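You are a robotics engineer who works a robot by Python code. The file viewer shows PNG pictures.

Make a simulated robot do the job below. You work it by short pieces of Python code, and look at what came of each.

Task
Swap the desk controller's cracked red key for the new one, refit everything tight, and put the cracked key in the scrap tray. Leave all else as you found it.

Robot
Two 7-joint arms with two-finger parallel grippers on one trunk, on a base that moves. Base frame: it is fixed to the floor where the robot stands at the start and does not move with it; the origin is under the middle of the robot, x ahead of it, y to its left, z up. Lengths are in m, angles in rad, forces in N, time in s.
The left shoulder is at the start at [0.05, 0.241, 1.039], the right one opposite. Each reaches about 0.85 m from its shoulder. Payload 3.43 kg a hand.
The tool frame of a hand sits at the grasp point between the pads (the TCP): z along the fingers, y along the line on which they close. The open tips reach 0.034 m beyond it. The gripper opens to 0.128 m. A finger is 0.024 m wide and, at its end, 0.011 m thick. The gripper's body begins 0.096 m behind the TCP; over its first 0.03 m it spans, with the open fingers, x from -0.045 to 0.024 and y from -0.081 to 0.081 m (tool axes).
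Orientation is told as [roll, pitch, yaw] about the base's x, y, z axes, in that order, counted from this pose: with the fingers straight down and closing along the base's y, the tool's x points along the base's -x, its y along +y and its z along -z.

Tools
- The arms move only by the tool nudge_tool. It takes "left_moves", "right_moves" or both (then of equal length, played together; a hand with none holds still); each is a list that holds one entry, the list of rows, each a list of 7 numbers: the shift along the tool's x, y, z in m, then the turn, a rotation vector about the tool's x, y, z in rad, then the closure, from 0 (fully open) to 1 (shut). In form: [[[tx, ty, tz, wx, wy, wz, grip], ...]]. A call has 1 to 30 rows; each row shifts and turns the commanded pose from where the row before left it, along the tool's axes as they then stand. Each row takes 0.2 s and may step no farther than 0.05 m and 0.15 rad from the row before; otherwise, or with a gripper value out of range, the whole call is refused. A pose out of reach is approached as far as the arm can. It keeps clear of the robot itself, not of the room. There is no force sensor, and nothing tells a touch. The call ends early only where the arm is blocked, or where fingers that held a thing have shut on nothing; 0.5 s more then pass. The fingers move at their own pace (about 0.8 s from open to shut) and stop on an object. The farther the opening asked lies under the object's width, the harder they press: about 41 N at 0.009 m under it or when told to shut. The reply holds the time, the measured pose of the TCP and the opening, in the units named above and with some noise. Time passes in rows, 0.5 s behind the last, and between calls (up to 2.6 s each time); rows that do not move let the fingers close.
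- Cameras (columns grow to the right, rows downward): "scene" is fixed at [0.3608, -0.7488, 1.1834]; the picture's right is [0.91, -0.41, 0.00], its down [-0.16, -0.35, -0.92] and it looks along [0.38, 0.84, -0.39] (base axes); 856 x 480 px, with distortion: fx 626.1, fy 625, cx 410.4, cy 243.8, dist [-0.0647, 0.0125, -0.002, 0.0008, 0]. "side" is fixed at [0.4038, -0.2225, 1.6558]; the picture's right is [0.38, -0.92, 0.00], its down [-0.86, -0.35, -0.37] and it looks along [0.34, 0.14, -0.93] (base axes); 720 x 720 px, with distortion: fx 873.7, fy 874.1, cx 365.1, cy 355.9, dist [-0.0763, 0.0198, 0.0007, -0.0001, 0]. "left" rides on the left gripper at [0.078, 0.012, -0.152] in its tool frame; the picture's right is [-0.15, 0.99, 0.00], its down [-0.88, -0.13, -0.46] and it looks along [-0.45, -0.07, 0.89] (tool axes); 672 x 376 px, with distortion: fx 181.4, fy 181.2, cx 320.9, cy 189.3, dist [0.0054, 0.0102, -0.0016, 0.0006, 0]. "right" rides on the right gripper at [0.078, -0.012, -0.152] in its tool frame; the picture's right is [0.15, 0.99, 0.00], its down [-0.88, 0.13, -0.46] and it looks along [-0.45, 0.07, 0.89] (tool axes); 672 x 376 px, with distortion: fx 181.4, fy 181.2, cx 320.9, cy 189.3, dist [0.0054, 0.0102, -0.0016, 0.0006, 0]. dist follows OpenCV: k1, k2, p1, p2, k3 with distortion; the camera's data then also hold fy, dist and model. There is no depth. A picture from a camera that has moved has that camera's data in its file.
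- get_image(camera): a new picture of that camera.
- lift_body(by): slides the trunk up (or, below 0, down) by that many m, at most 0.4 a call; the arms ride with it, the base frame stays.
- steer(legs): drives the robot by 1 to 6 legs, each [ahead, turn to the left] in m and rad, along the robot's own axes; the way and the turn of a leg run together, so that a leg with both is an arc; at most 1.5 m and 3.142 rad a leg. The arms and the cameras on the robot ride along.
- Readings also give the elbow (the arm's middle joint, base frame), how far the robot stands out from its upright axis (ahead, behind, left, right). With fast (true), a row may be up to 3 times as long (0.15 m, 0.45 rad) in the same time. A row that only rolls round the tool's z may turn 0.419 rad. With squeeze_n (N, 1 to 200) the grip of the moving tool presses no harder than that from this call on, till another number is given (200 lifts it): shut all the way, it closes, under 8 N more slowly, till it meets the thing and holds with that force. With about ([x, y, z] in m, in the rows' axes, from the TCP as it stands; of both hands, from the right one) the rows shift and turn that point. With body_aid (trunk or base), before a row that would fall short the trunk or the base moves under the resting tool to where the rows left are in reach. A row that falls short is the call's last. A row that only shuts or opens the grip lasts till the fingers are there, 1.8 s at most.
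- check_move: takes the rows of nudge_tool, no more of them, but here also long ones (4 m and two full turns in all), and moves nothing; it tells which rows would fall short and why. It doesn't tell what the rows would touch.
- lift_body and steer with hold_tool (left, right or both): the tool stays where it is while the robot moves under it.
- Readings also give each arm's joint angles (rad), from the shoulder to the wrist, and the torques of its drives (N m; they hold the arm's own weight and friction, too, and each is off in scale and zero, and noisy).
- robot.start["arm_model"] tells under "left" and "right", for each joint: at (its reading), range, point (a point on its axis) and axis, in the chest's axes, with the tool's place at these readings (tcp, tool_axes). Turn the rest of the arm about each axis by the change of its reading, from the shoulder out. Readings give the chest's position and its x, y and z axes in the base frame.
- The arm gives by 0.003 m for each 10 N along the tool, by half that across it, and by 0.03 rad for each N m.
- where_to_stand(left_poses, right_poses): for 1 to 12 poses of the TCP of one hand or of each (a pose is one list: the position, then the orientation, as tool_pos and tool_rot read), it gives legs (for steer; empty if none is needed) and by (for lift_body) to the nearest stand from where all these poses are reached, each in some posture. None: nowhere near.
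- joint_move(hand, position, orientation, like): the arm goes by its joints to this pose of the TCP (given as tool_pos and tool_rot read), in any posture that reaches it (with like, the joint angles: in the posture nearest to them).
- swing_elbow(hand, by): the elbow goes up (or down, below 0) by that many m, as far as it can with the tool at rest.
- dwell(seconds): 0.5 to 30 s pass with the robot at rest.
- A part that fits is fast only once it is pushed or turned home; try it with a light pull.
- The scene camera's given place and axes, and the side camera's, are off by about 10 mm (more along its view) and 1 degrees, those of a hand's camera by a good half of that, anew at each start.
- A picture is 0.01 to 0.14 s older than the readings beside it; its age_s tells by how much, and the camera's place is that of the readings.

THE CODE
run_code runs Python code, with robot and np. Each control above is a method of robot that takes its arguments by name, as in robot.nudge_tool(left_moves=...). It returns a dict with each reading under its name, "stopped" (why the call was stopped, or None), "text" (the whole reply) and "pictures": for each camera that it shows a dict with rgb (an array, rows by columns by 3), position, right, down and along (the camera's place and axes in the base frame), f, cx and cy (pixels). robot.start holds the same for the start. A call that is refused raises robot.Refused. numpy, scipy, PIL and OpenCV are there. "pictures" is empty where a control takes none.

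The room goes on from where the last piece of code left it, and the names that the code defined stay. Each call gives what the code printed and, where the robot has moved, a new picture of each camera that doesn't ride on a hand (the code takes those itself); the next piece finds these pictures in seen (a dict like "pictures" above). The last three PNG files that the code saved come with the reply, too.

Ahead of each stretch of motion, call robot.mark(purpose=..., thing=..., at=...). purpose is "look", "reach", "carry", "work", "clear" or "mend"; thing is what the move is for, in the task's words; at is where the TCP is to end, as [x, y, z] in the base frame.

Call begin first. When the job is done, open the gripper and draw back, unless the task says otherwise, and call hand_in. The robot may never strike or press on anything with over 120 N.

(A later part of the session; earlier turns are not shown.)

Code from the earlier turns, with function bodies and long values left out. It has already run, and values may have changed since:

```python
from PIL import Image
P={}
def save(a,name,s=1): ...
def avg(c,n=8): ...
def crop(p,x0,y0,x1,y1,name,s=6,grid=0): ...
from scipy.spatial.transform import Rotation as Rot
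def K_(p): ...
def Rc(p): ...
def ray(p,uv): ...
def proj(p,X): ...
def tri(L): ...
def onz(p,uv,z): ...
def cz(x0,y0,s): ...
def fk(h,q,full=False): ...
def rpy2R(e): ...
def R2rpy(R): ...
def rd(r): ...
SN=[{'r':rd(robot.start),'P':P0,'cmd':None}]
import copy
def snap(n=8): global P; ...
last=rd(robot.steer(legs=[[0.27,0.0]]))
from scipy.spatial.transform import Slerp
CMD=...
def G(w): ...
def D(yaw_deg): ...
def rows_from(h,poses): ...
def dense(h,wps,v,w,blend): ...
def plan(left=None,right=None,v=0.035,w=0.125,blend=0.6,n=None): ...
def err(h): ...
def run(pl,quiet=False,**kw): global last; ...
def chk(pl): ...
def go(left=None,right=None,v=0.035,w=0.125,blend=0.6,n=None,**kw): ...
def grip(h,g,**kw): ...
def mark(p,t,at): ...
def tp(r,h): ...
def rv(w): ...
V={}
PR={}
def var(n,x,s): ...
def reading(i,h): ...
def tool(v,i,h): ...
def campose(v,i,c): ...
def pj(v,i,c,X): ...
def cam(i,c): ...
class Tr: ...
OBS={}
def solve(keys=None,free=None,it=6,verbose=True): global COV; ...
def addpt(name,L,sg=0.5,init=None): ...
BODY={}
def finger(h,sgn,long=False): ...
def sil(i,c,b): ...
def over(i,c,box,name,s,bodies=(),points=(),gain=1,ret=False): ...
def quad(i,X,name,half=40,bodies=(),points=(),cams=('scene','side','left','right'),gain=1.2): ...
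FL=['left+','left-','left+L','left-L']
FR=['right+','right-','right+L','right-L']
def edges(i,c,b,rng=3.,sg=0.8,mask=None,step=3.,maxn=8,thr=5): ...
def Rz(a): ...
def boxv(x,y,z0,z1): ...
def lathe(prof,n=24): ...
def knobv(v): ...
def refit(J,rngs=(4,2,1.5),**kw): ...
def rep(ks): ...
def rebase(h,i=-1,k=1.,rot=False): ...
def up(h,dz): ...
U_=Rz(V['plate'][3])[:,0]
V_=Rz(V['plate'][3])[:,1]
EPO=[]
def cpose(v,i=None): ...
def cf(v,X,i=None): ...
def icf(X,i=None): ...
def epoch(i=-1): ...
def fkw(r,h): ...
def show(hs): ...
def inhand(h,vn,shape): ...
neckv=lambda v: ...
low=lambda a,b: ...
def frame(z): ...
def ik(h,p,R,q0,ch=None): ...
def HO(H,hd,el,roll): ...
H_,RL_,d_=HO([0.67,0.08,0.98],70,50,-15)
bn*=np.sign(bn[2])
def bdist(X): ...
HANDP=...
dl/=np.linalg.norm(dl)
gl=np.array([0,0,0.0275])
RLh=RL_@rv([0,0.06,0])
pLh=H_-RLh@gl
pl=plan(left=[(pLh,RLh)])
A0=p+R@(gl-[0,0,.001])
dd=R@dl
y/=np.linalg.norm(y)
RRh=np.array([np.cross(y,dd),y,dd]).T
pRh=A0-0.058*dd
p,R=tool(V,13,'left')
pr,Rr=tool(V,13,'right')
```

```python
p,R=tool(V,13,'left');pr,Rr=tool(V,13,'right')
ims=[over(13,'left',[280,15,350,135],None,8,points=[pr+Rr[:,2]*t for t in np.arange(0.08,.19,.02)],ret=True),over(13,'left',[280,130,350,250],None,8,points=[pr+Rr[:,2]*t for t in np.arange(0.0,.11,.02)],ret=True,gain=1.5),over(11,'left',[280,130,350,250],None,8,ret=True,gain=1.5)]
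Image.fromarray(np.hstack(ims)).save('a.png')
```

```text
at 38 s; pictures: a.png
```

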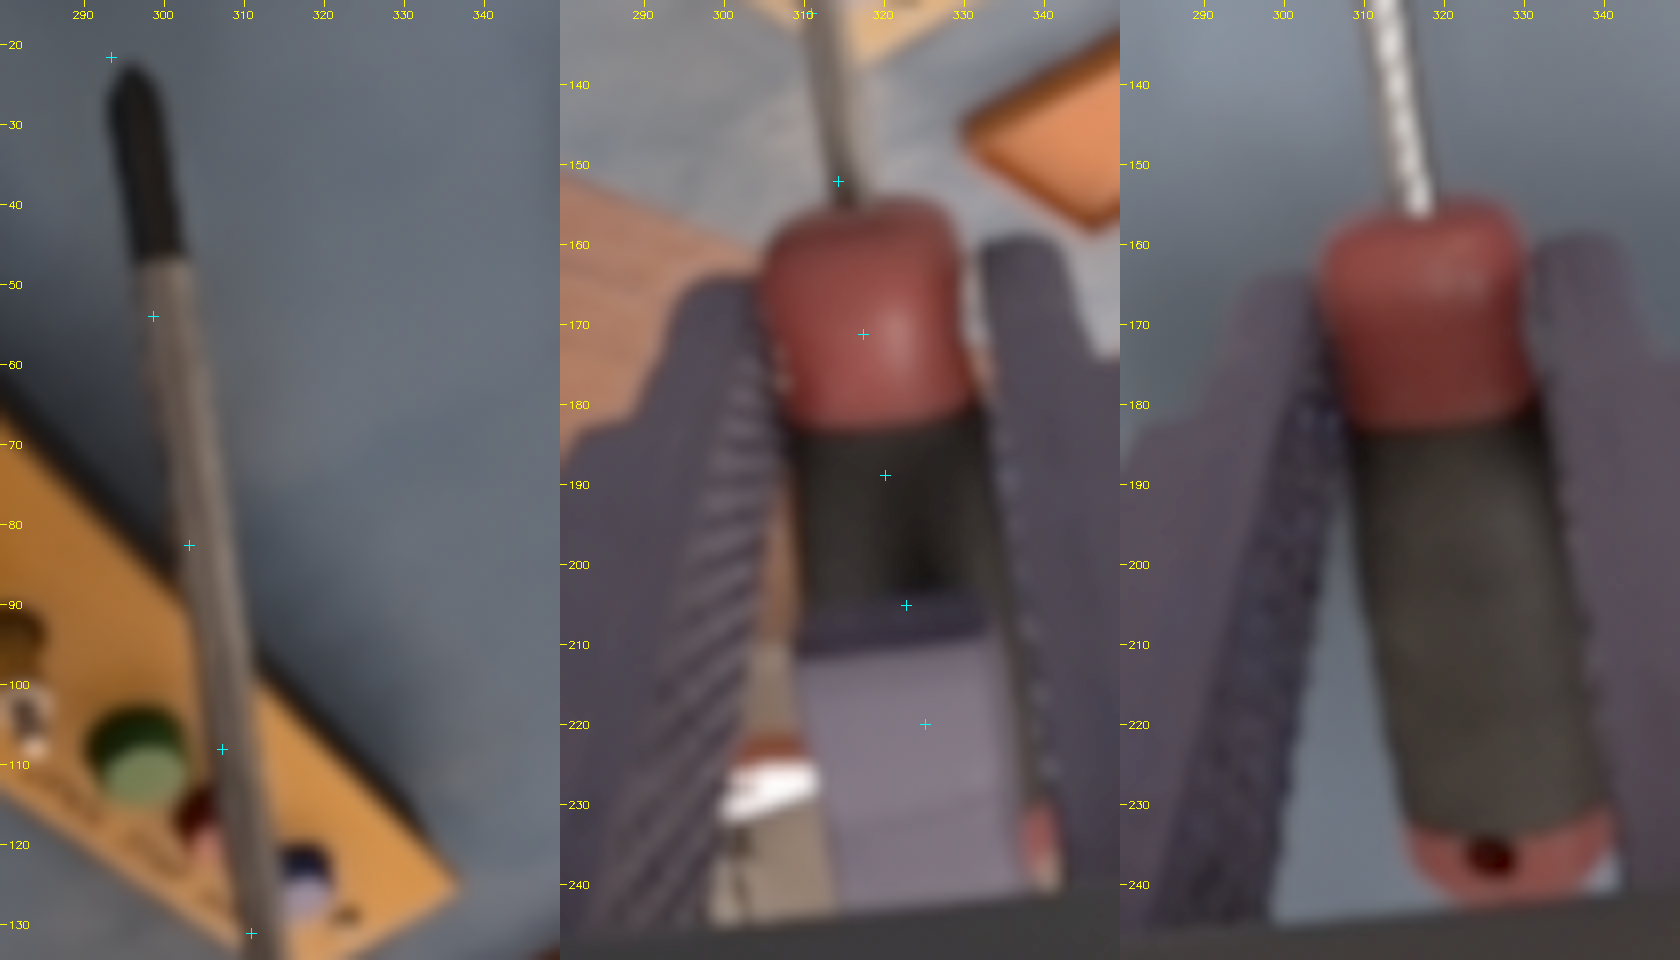

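```python
go(right=[(CMD['right'][0]+RRh@[-0.0015,0,0.003],)],n=2)
grip('right',1.0)
HAND_L=copy.deepcopy(CMD['left']);HAND_R=copy.deepcopy(CMD['right'])
mark('clear','screwdriver',CMD['left'][0]-0.06*CMD['left'][1][:,2])
grip('left',G(0.06))
snap()
pr,Rr=tool(V,14,'right')
quad(-1,H_+0.03*d_,'a.png',106,FR,[pr+Rr[:,2]*t for t in np.arange(0.076,.19,.02)])
```

```text
right t 39.0 fk [0.6579 0.0485 1.0226] fkerr [-1.1  0.7 -0.4] rderr [-0.5  2.5 -1.2] mrad [-2. -0.  3.] open 0.0477 chest z 1.1604 
   q [1.707, 0.576, -1.555, 2.147, -1.707, 0.944, -1.389] tau [14.23, -0.7, 6.76, 0.17, -0.44, -0.23, -0.02]
right t 40.5 fk [0.6575 0.0485 1.0229] fkerr [-1.5  0.7 -0.1] rderr [-0.4  2.4 -0.9] mrad [-1. -1.  8.] open 0.0284 chest z 1.1604 
   q [1.705, 0.578, -1.553, 2.147, -1.703, 0.942, -1.398] tau [14.54, 0.64, 6.53, -0.32, -0.63, -0.05, 0.18]
left t 41.3 fk [0.6691 0.1002 0.9988] fkerr [-0.9 -0.4  0.5] rderr [-1.1 -0.2 -0.7] mrad [-6.  1. -2.] open 0.0601 chest z 1.1604 
   q [1.827, 1.075, -1.895, 2.04, -0.846, 0.805, 1.974] tau [9.7, 0.0, 6.22, -0.28, 0.2, -0.59, 0.19]
snap 14
at 41 s; pictures: scene, side, a.png
```

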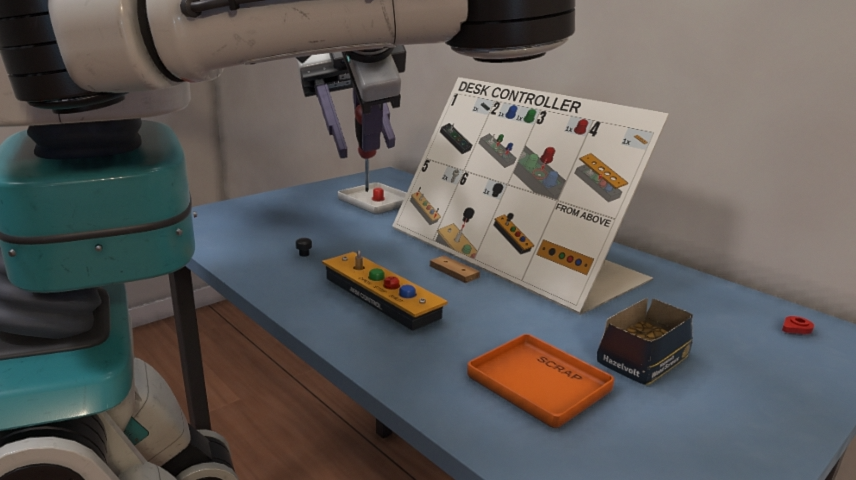

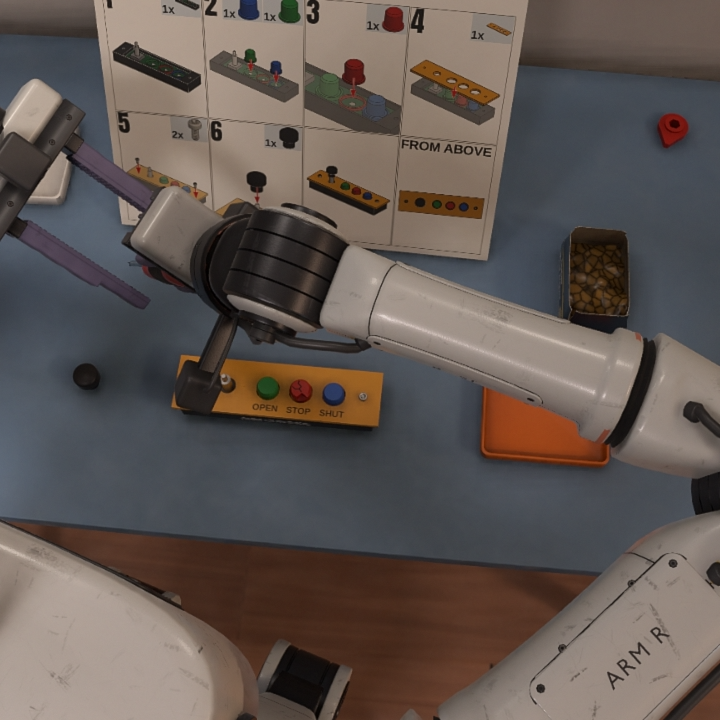

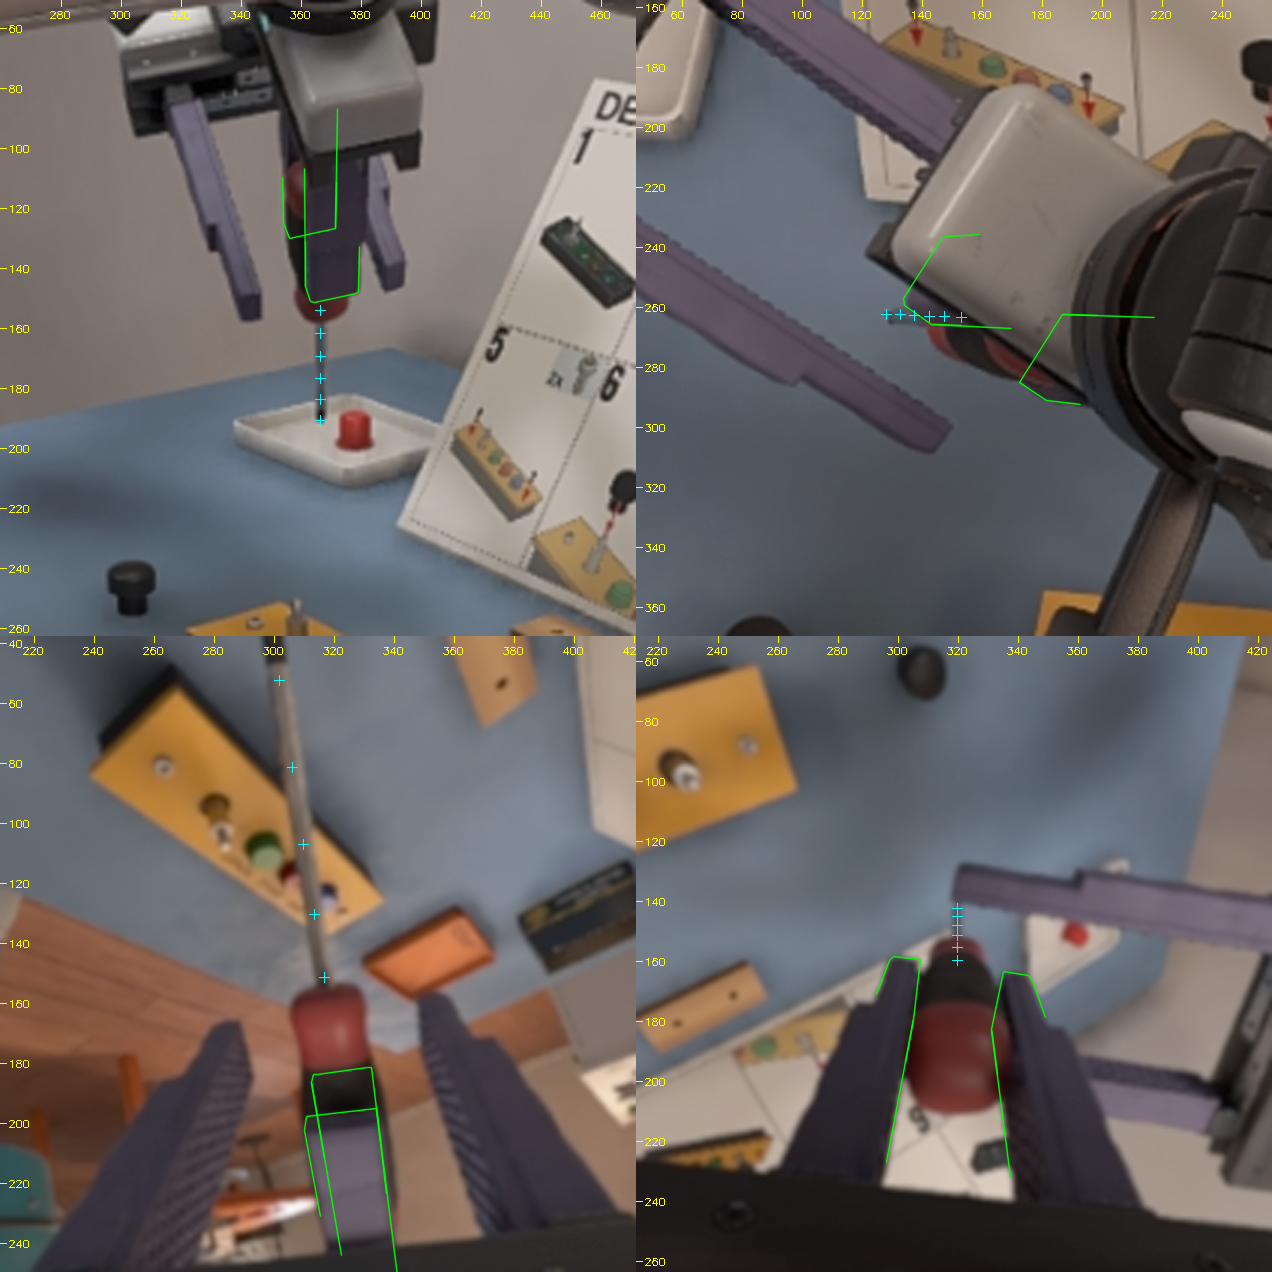

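```python
def spheres(h,g,driver=False):
    w=(1-g)*0.064 if not driver else 0.014
    S=[[0,s*(w+.007),z,.013] for s in(1,-1) for z in(.022,0,-.03,-.06,-.085)]+[[-.01,y,z,.04] for y in(-.055,-.02,.02,.055) for z in(-.12,-.14)]+[[0,0,-.18,.045],[0,0,-.236,.06],[.082,.012 if h=='left' else -.012,-.165,.033]]
    if driver: S+=[[0,0,z,.015] for z in(0.04,.06)]+[[0,0,z,.003] for z in np.arange(.08,.177,.012)]
    return np.array(S)
def clear(pl):
    N=len(next(iter(pl.values())));o=[]
    for k in range(N):
        W=[]
        for h in['left','right']:
            p,R,g=pl[h][k] if h in pl else CMD[h];S=spheres(h,g,h=='right' and HOLD);W.append((p+S[:,:3]@R.T,S[:,3]))
        o.append((np.linalg.norm(W[0][0][:,None]-W[1][0][None],axis=2)-W[0][1][:,None]-W[1][1][None]).min())
    return (np.array(o)*1e3).round(0)
HOLD=True
TIP=np.array([0,0,0.176])
SCR={'L':np.array([0,0.088,0]),'R':np.array([0,-0.088,0])}
def steadyL():
    p,y=cpose(V);R=rv(-Rz(y)[:,0]*np.radians(55))@D(np.degrees(y)+90);return cf(V,[0,0.073,-0.010])-0.034*R[:,2],R
pS,RS=steadyL();pl0,Rl0,_=CMD['left'];pr0,Rr0,_=CMD['right']
print(np.degrees(R2rpy(Rr0)))
tgt=cf(V,SCR['L']+[0,0,0.02])+[0,0,0.176]
q,e=ik('right',tgt,D(0),np.array(last['right_joint angles']));print(q,e)
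tilt=Rot.align_vectors([Rr0[:,2]],[[0,0,-1]])[0].as_rotvec();y0=np.degrees(R2rpy(rv(-tilt)@Rr0)[2]);print(y0)
YS=-np.degrees(2.6-q[6]);print(YS)
Rw=[(pr0+(tgt-pr0)*s+[0,-0.02*np.sin(np.pi*s),0.025*np.sin(np.pi*s)],rv(tilt*(1-s))@D(y0+(YS-y0)*s)) for s in np.linspace(0,1,9)[1:]]
Lw=[(pl0-0.07*Rl0[:,2],Rl0,G(0.07)),(pS+[0,0.06,0.07],RS,G(0.082)),(pS-0.025*RS[:,2]+[0,0,0.015],RS,G(0.08))]
pl=plan(left=Lw,right=[(None,None,None)]+Rw,w=0.14)
print(len(pl['left']),clear(pl),chk(pl))
print(np.abs(np.linalg.norm(np.array(rows_from('right',pl['right']))[:,3:6],axis=1)).max())
```

```text
[38.7304 -9.6811 -8.5878]
[ 1.7805  0.0572 -1.5143  1.6643 -1.3558  1.6181 -1.521 ] 0.0007175915386889403
-5.178062265492041
-236.11612346578022
31 [14. 28. 40. 44. 42. 40. 38. 36. 36. 32. 28. 24. 20. 17. 15. 14. 15. 16. 19. 23. 28. 31. 34. 37. 40. 43. 45. 46. 41. 35. 34.] every row is in reach
0.1380086590089881
at 41 s; pictures: scene, side
```

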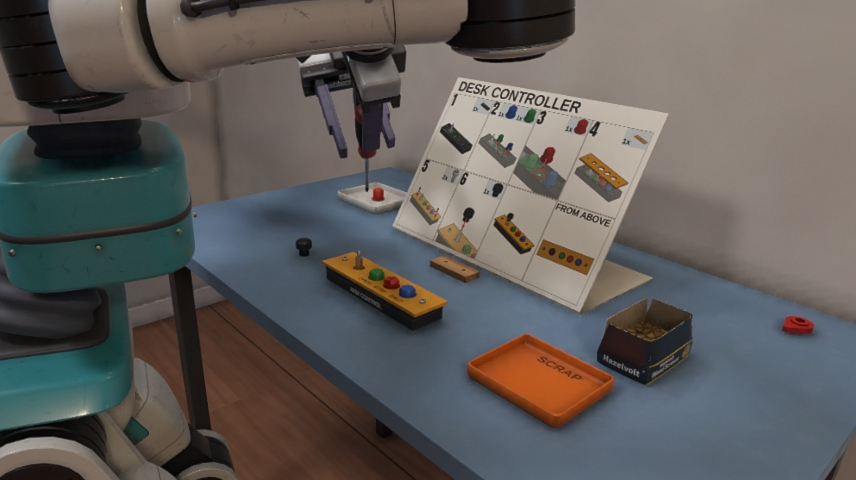

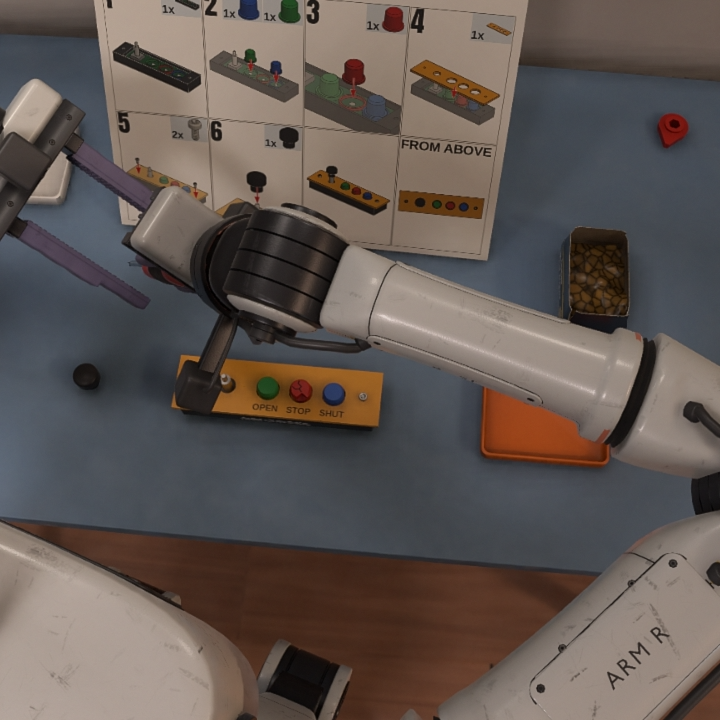

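```python
YS=-232
Rw=[(pr0+(tgt-pr0)*s+[0,-0.03*np.sin(np.pi*s),0.025*np.sin(np.pi*s)],rv(tilt*(1-s))@D(y0+(YS-y0)*s)) for s in np.linspace(0,1,9)[1:]]
Rm=Slerp([0,1],Rot.from_matrix([Rl0,RS]))(0.45).as_matrix()
Lw=[(pl0-0.07*Rl0[:,2],Rl0,G(0.07)),([0.635,0.18,0.97],Rm),(pS+[0,0.06,0.07],RS,G(0.082)),(pS-0.025*RS[:,2]+[0,0,0.015],RS,G(0.08))]
pl=plan(left=Lw,right=Rw,w=0.14,n=30)
print(clear(pl),chk(pl))
if clear(pl)[2:].min()>25 and 'every row' in chk(pl):
    mark('reach','left screw',tgt)
    run(pl);snap()
    pr,Rr=tool(V,15,'right')
    quad(-1,cf(V,SCR['L']+[0,0,0.01]),'a.png',53,FL+['plate'],[pr+Rr@TIP,cf(V,SCR['L']+[0,0,.003])])
```

```text
[14. 30. 44. 49. 50. 52. 54. 55. 55. 55. 56. 57. 59. 61. 60. 57. 56. 55. 54. 54. 54. 53. 52. 52. 51. 50. 49. 42. 35. 34.] every row is in reach
left t 47.9 fk [0.6187 0.0951 0.8498] fkerr [ 0.8  0.9 -0.6] rderr [-0.3  0.4 -0.9] mrad [-2.  6.  2.] open 0.0815 chest z 1.1576 
   q [1.388, 1.175, -2.054, 2.234, -1.607, 0.182, -0.501] tau [7.27, 2.27, 5.19, 2.34, -0.08, -0.71, 0.13]
right t 47.9 fk [0.6273 0.0621 1.0063] fkerr [ 0.1 -0.1 -1.3] rderr [-0.1 -1.3 -0.8] mrad [-1.  2.  4.] open 0.0284 chest z 1.1576 
   q [2.075, 0.031, -1.808, 1.663, -1.072, 1.335, 2.416] tau [15.67, 2.68, 6.54, -1.34, -0.16, 0.18, -0.17]
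snap 15
at 48 s; pictures: scene, side, a.png
```

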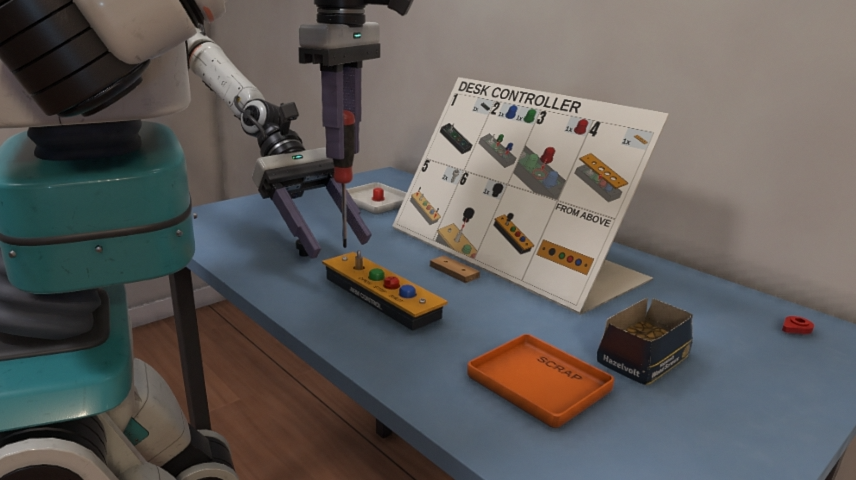

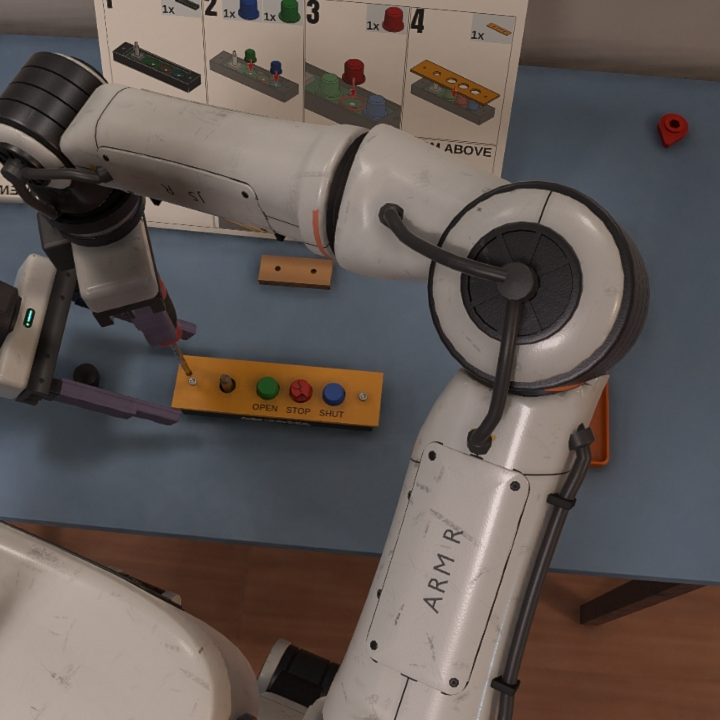

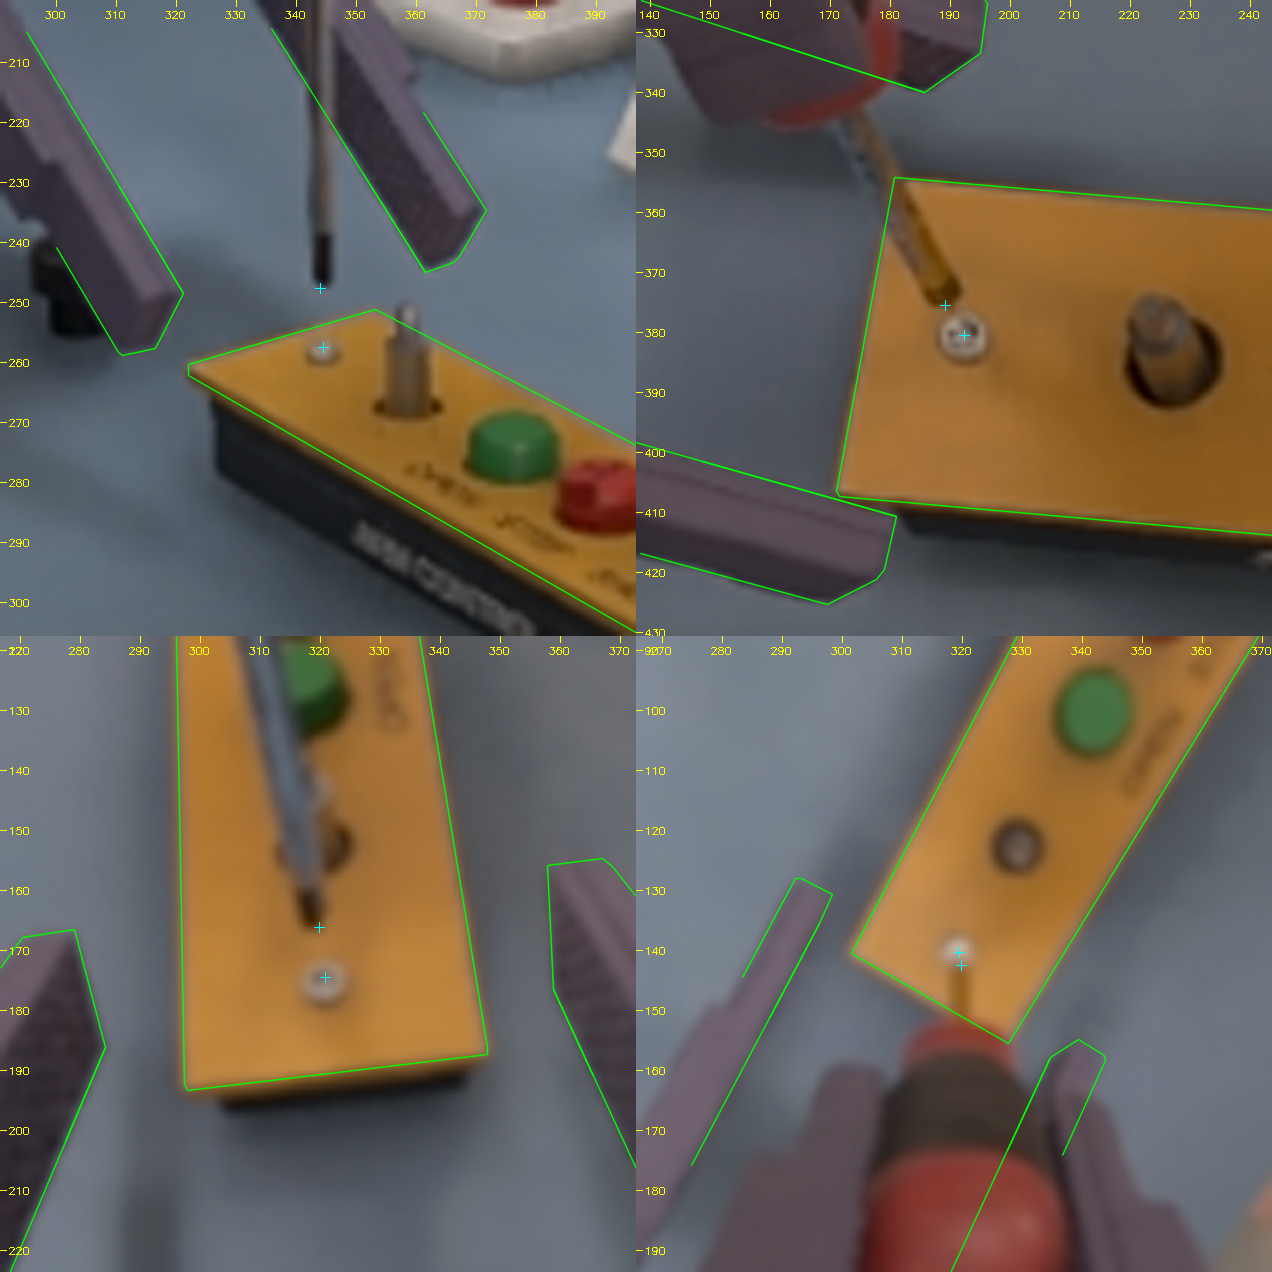

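```python
mark('reach','desk controller',pS)
go(left=[(pS-[0.0005,0.0003,0],RS,G(0.074))],v=0.016)
grip('left',1.0)
snap(16);epoch()
var('drv',[0,0,0.175,0,0],[.003,.003,.003,.01,.01])
var('drsz',[0.0029,0.0024,0.0125],[.0005,.0005,.001])
def drvbody(prof,n=12):
    def f(v,i):
        p,R=tool(v,i,'right');d=v[DRV.get(i,'drv')];X=lathe(prof(v),n);X=X+d[:3]+np.outer(X[:,2],[d[3],d[4],0]);return p+X@R.T
    return f
DRV={}
side2=lambda a,b:a//12!=b//12
BODY['shaft']=(drvbody(lambda v:[(v['drsz'][0],-0.092),(v['drsz'][0],-0.017)]),side2)
BODY['bit']=(drvbody(lambda v:[(v['drsz'][1],-0.0145),(v['drsz'][1],-0.003)]),side2)
def tipw(i=-1):
    i=i%len(SN);p,R=tool(V,i,'right');return p+R@V[DRV.get(i,'drv')][:3]
J=[]
for i in(15,16):
    J+=[(i,'scene',b_,None) for b_ in FR+['shaft','bit']]+[(i,'left','shaft',None),(i,'side','shaft',None),(i,'side','plate',lambda u:u[0]>215),(i,'scene','plate',lambda u:u[0]>365),(i,'left','plate',lambda u:u[1]<150),(i,'right','plate',lambda u:u[1]<120),(i,'left','block',None),(i,'right','block',None),(i,'right','table',lambda u:u[1]<150),(i,'left','table',lambda u:u[1]<200 and u[0]>340)]+[(i,c,b_,None) for c in('scene','right') for b_ in FL]+[(i,'side','left+',None),(i,'side','left+L',None)]
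refit(J,(2,1.5))
rep(['drv','drsz','c16','plate'])
print(icf(tipw())-SCR['L'])
quad(-1,cf(V,SCR['L']+[0,0,0.01]),'a.png',20,['shaft','bit'],[tipw(),cf(V,SCR['L']+[0,0,.003])])
save(P['left']['rgb'],'l.png',2)
```

```text
left t 49.0 fk [0.6231 0.0749 0.8199] fkerr [ 0.1  0.6 -1.2] rderr [ 0.8  0.7 -0.9] mrad [ 2. -1. -0.] open 0.0755 chest z 1.1576 
   q [1.215, 1.08, -1.943, 2.162, -1.946, 0.173, -0.215] tau [6.86, 3.03, 5.36, 2.75, -0.26, -0.85, 0.14]
left t 50.2 fk [0.6232 0.0746 0.8203] fkerr [ 0.2  0.3 -0.8] rderr [ 1.   0.8 -0.8] mrad [0. 0. 0.] open 0.0575 chest z 1.1576 
   q [1.216, 1.08, -1.944, 2.162, -1.941, 0.171, -0.218] tau [6.53, 2.86, 5.5, 2.46, -0.34, -0.88, 0.22]
snap 16
n 3290 med 0.145 rms 0.421
n 3279 med 0.143 rms 0.397
drv [-0.0001 -0.0003  0.175   0.0028  0.0041] [0.4 0.4 3.  6.4 4.9]
drsz [0.0029 0.0024 0.0125] [0.1 0.3 1. ]
c16 [ 0.6517 -0.022   0.2881] [0.3 0.3 3.6]
plate [ 0.6504 -0.021   0.8112  0.2897] [0.2 0.2 0.3 2.1]
[-0.0004 -0.0007  0.0205]
at 50 s; pictures: scene, side, a.png, l.png
```

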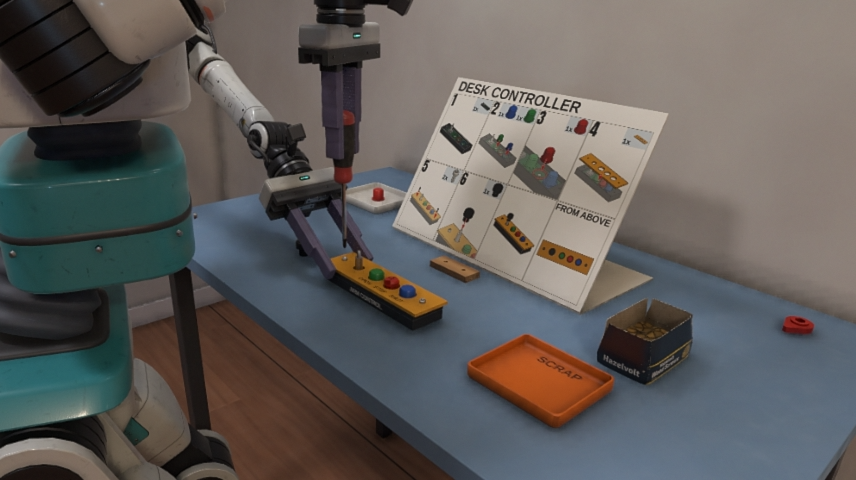

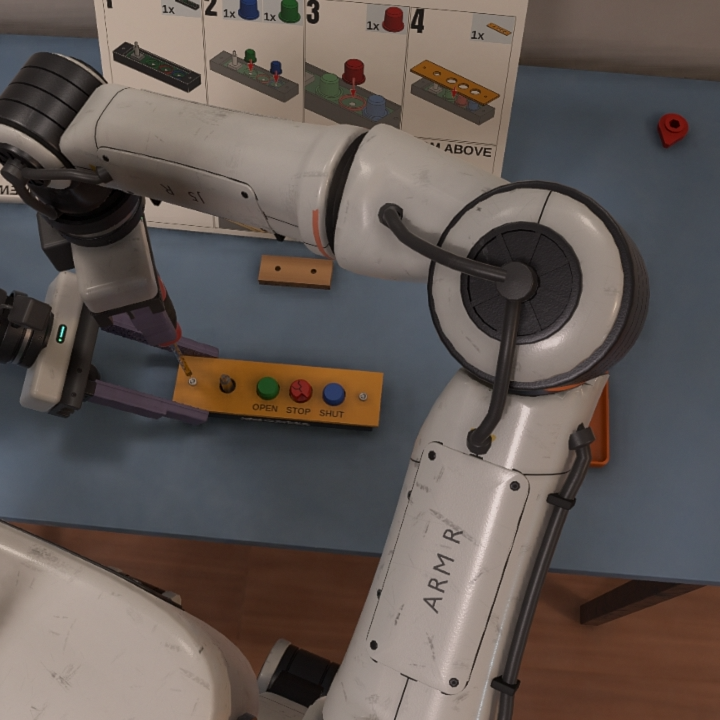

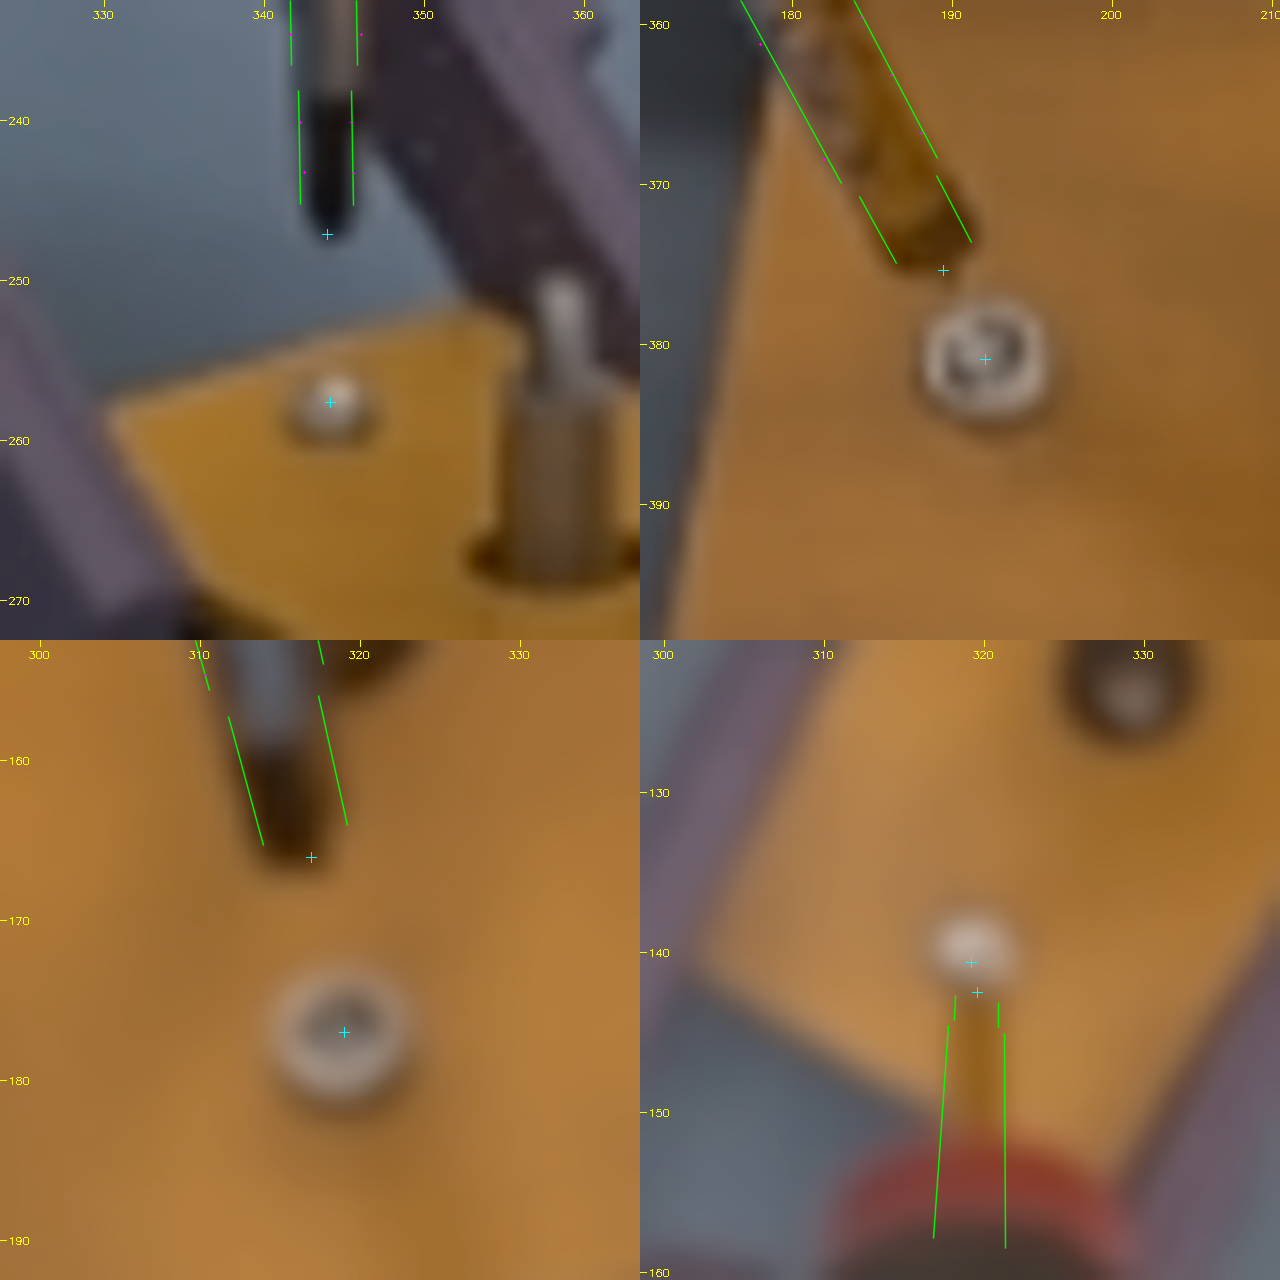

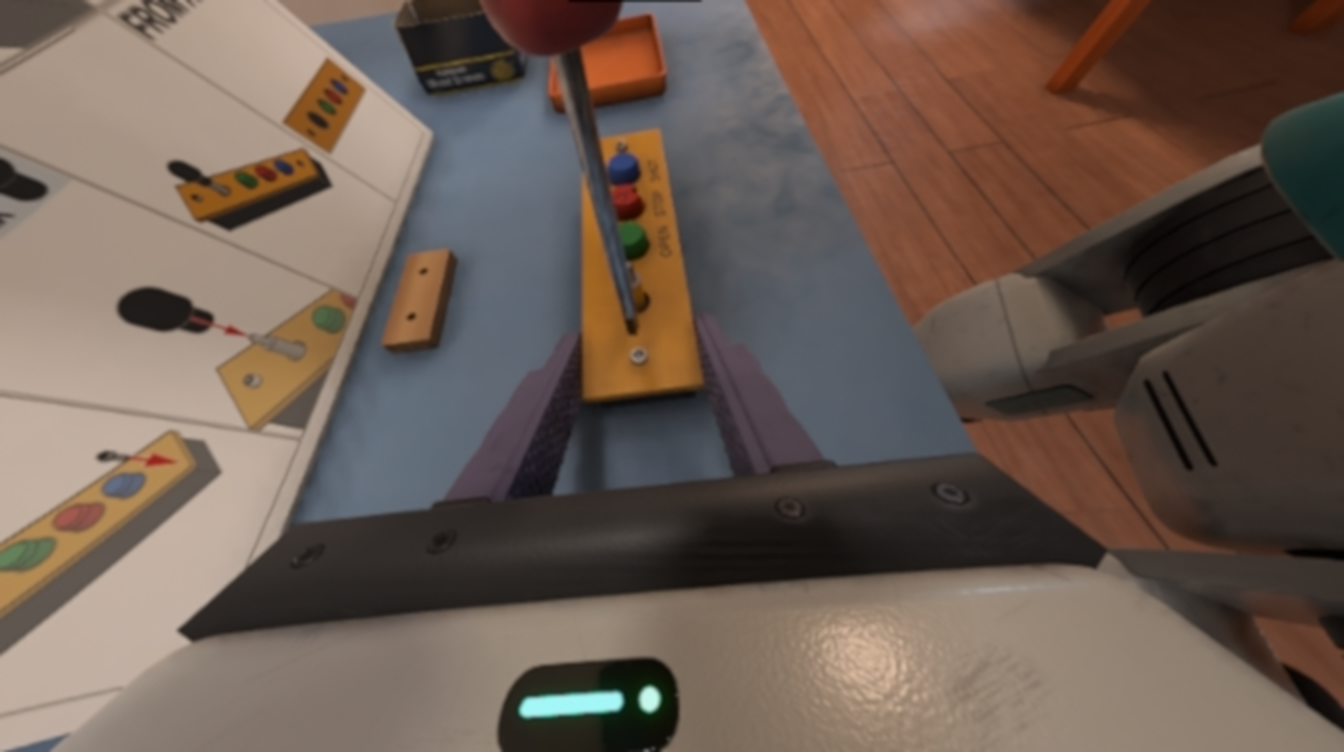

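```python
TMP={}
def locjobs(i):
    return [(i,'scene',b_,None) for b_ in FR+FL+['shaft','bit']]+[(i,'left','shaft',None),(i,'side','shaft',None),(i,'side','plate',lambda u:u[0]>215),(i,'scene','plate',lambda u:u[0]>365),(i,'left','plate',lambda u:u[1]<150 or u[1]>195),(i,'right','plate',lambda u:u[1]<148),(i,'left','block',None),(i,'right','block',lambda u:u[1]<200),(i,'left','table',lambda u:u[1]<200 and u[0]>340)]
def loc(w,J=None,extra=()):
    i=len(SN)-1
    if i not in EPO: epoch();PR[f'c{i}'][1][:]=[.002,.002,.02]
    k0=set(OBS)
    for rng in(2.5,1.5):
        for _,c,b_,m in (J or locjobs(i)): edges(i,c,b_,rng,mask=m)
        ks=[k for k in OBS if k[1]==i];solve(keys=ks,free=[f'Tleft{i}',f'Tright{i}',f'c{i}',*extra],verbose=False,it=5)
    for k in set(OBS)-k0: TMP[k]=OBS.pop(k)
    if w: print('ctrl',V[f'c{i}'],'tip-screw mm',((icf(tipw())-SCR[w])*1e3).round(1),'cmd tip',((icf(CMD['right'][0]+CMD['right'][1]@V['drv'][:3])-SCR[w])*1e3).round(1))
def lookscr(w,name='a.png',half=20,dz=0.008):
    quad(-1,cf(V,SCR[w]+[0,0,dz]),name,half,[],[tipw(),cf(V,SCR[w]+[0,0,.003])])
mark('reach','left screw',up('right',-0.02))
go(right=[(up('right',-0.016)+V_*0.0005-U_*0.0002,)],n=4)
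snap();loc('L');lookscr('L')
```

```text
right t 51.5 fk [0.6262 0.064  0.9894] fkerr [-0.7  1.3 -2.2] rderr [-1.   1.  -0.5] mrad [-3.  2. -0.] open 0.0284 chest z 1.1576 
   q [2.054, 0.017, -1.833, 1.674, -1.096, 1.302, 2.436] tau [15.21, 3.43, 6.23, -1.76, -0.15, 0.24, -0.19]
snap 17
ctrl [ 0.6517 -0.0221  0.2864] tip-screw mm [-0.5  1.4  4.5] cmd tip [0.4 0.5 5.3]
at 51 s; pictures: scene, side, a.png
```

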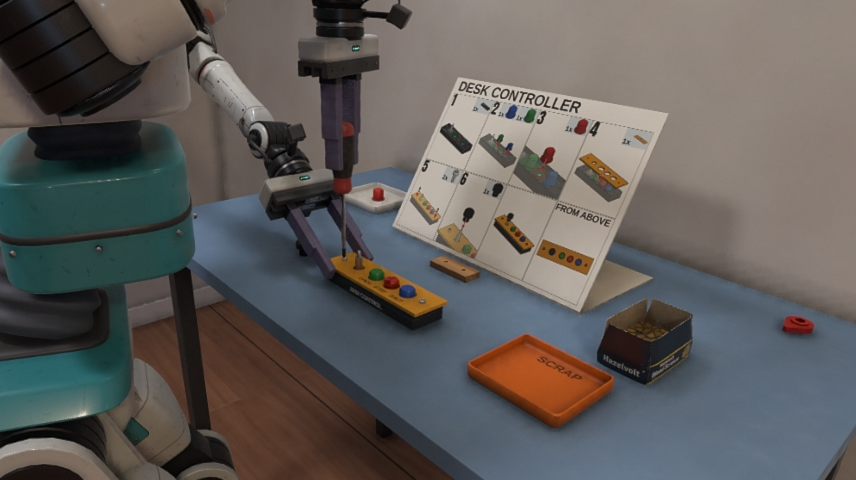

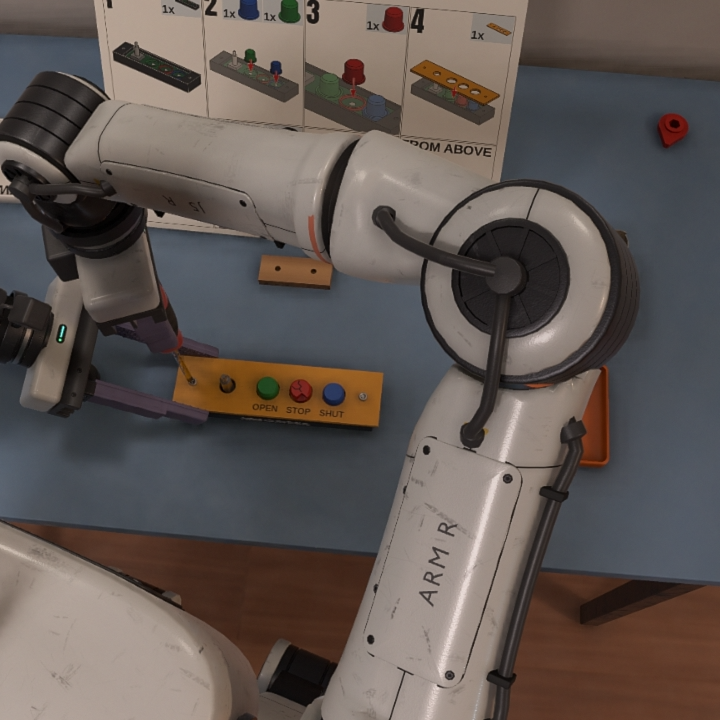

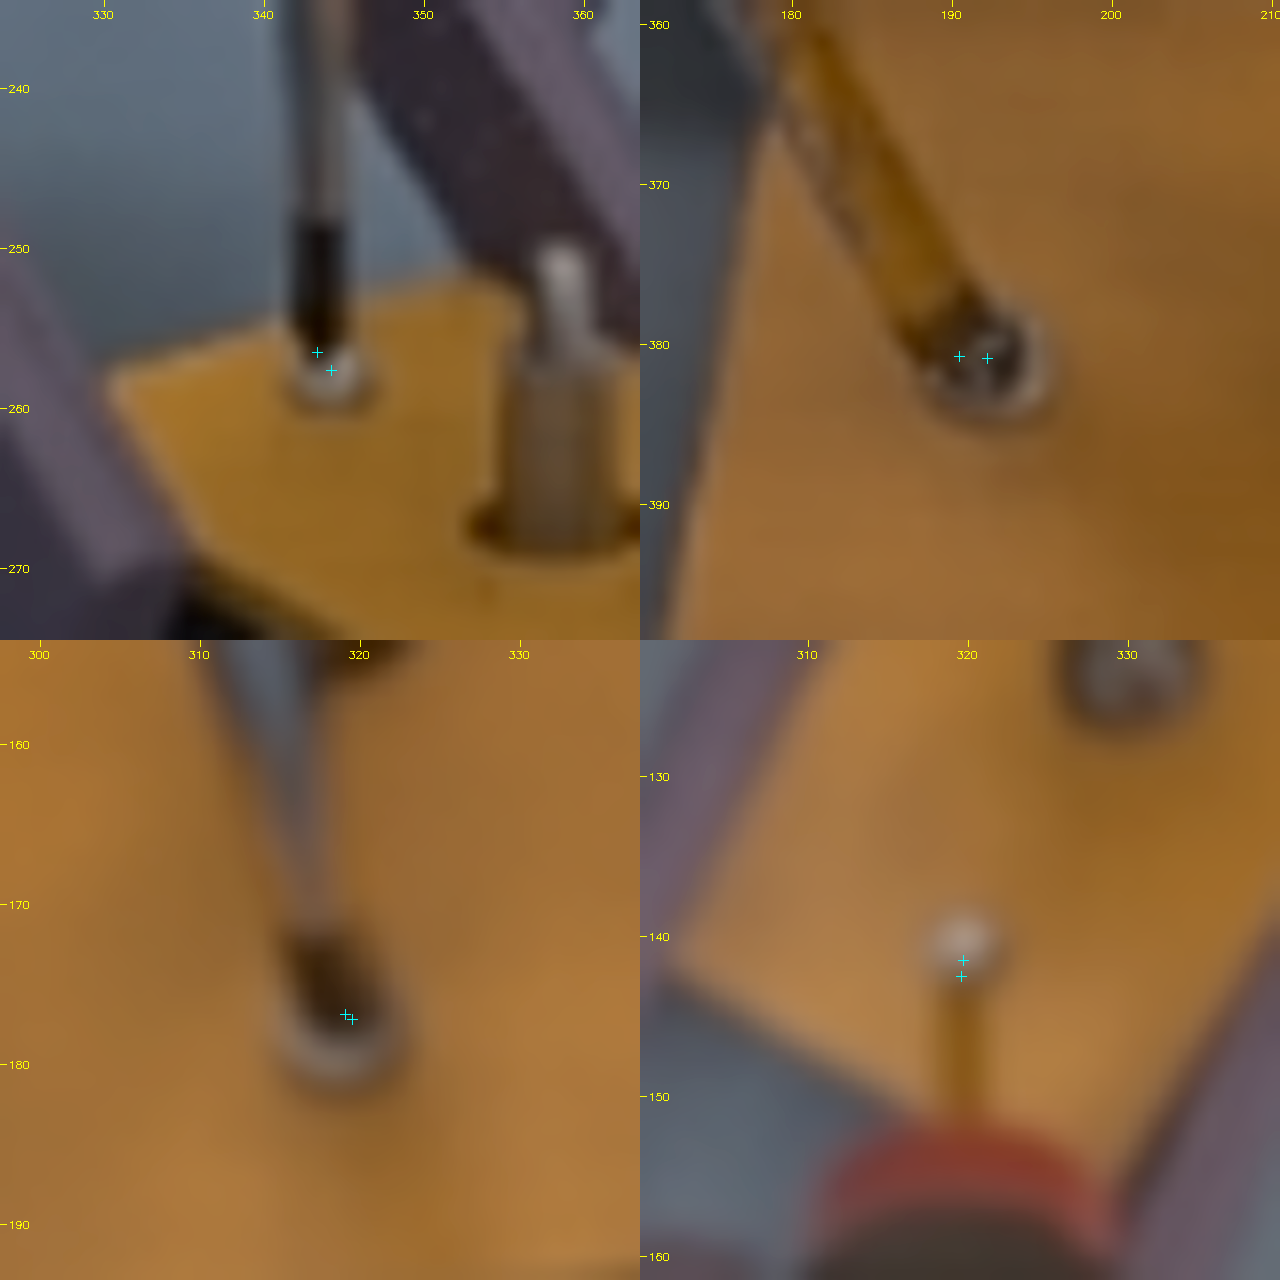

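```python
p0=CMD['right'][0]-V_*0.0012+U_*0.0002;R_=CMD['right'][1]
run({'right':[(p0-[0,0,z],R_,1.0) for z in(0.0005,0.002,0.004,0.006)]})
snap();loc('L');lookscr('L')
```

```text
right t 52.7 fk [0.6267 0.0623 0.9883] fkerr [-0.7  0.7  2.7] rderr [-1.1  0.4  3.5] mrad [ 5.  3. -2.] open 0.0284 chest z 1.1577 
   q [2.049, 0.028, -1.834, 1.681, -1.101, 1.295, 2.435] tau [11.61, 1.45, 2.07, -0.27, -0.43, 0.22, -0.1]
snap 18
ctrl [ 0.6517 -0.022   0.2868] tip-screw mm [-0.2  0.1  3. ] cmd tip [ 0.6 -0.7 -0.7]
at 53 s; pictures: scene, side, a.png
```

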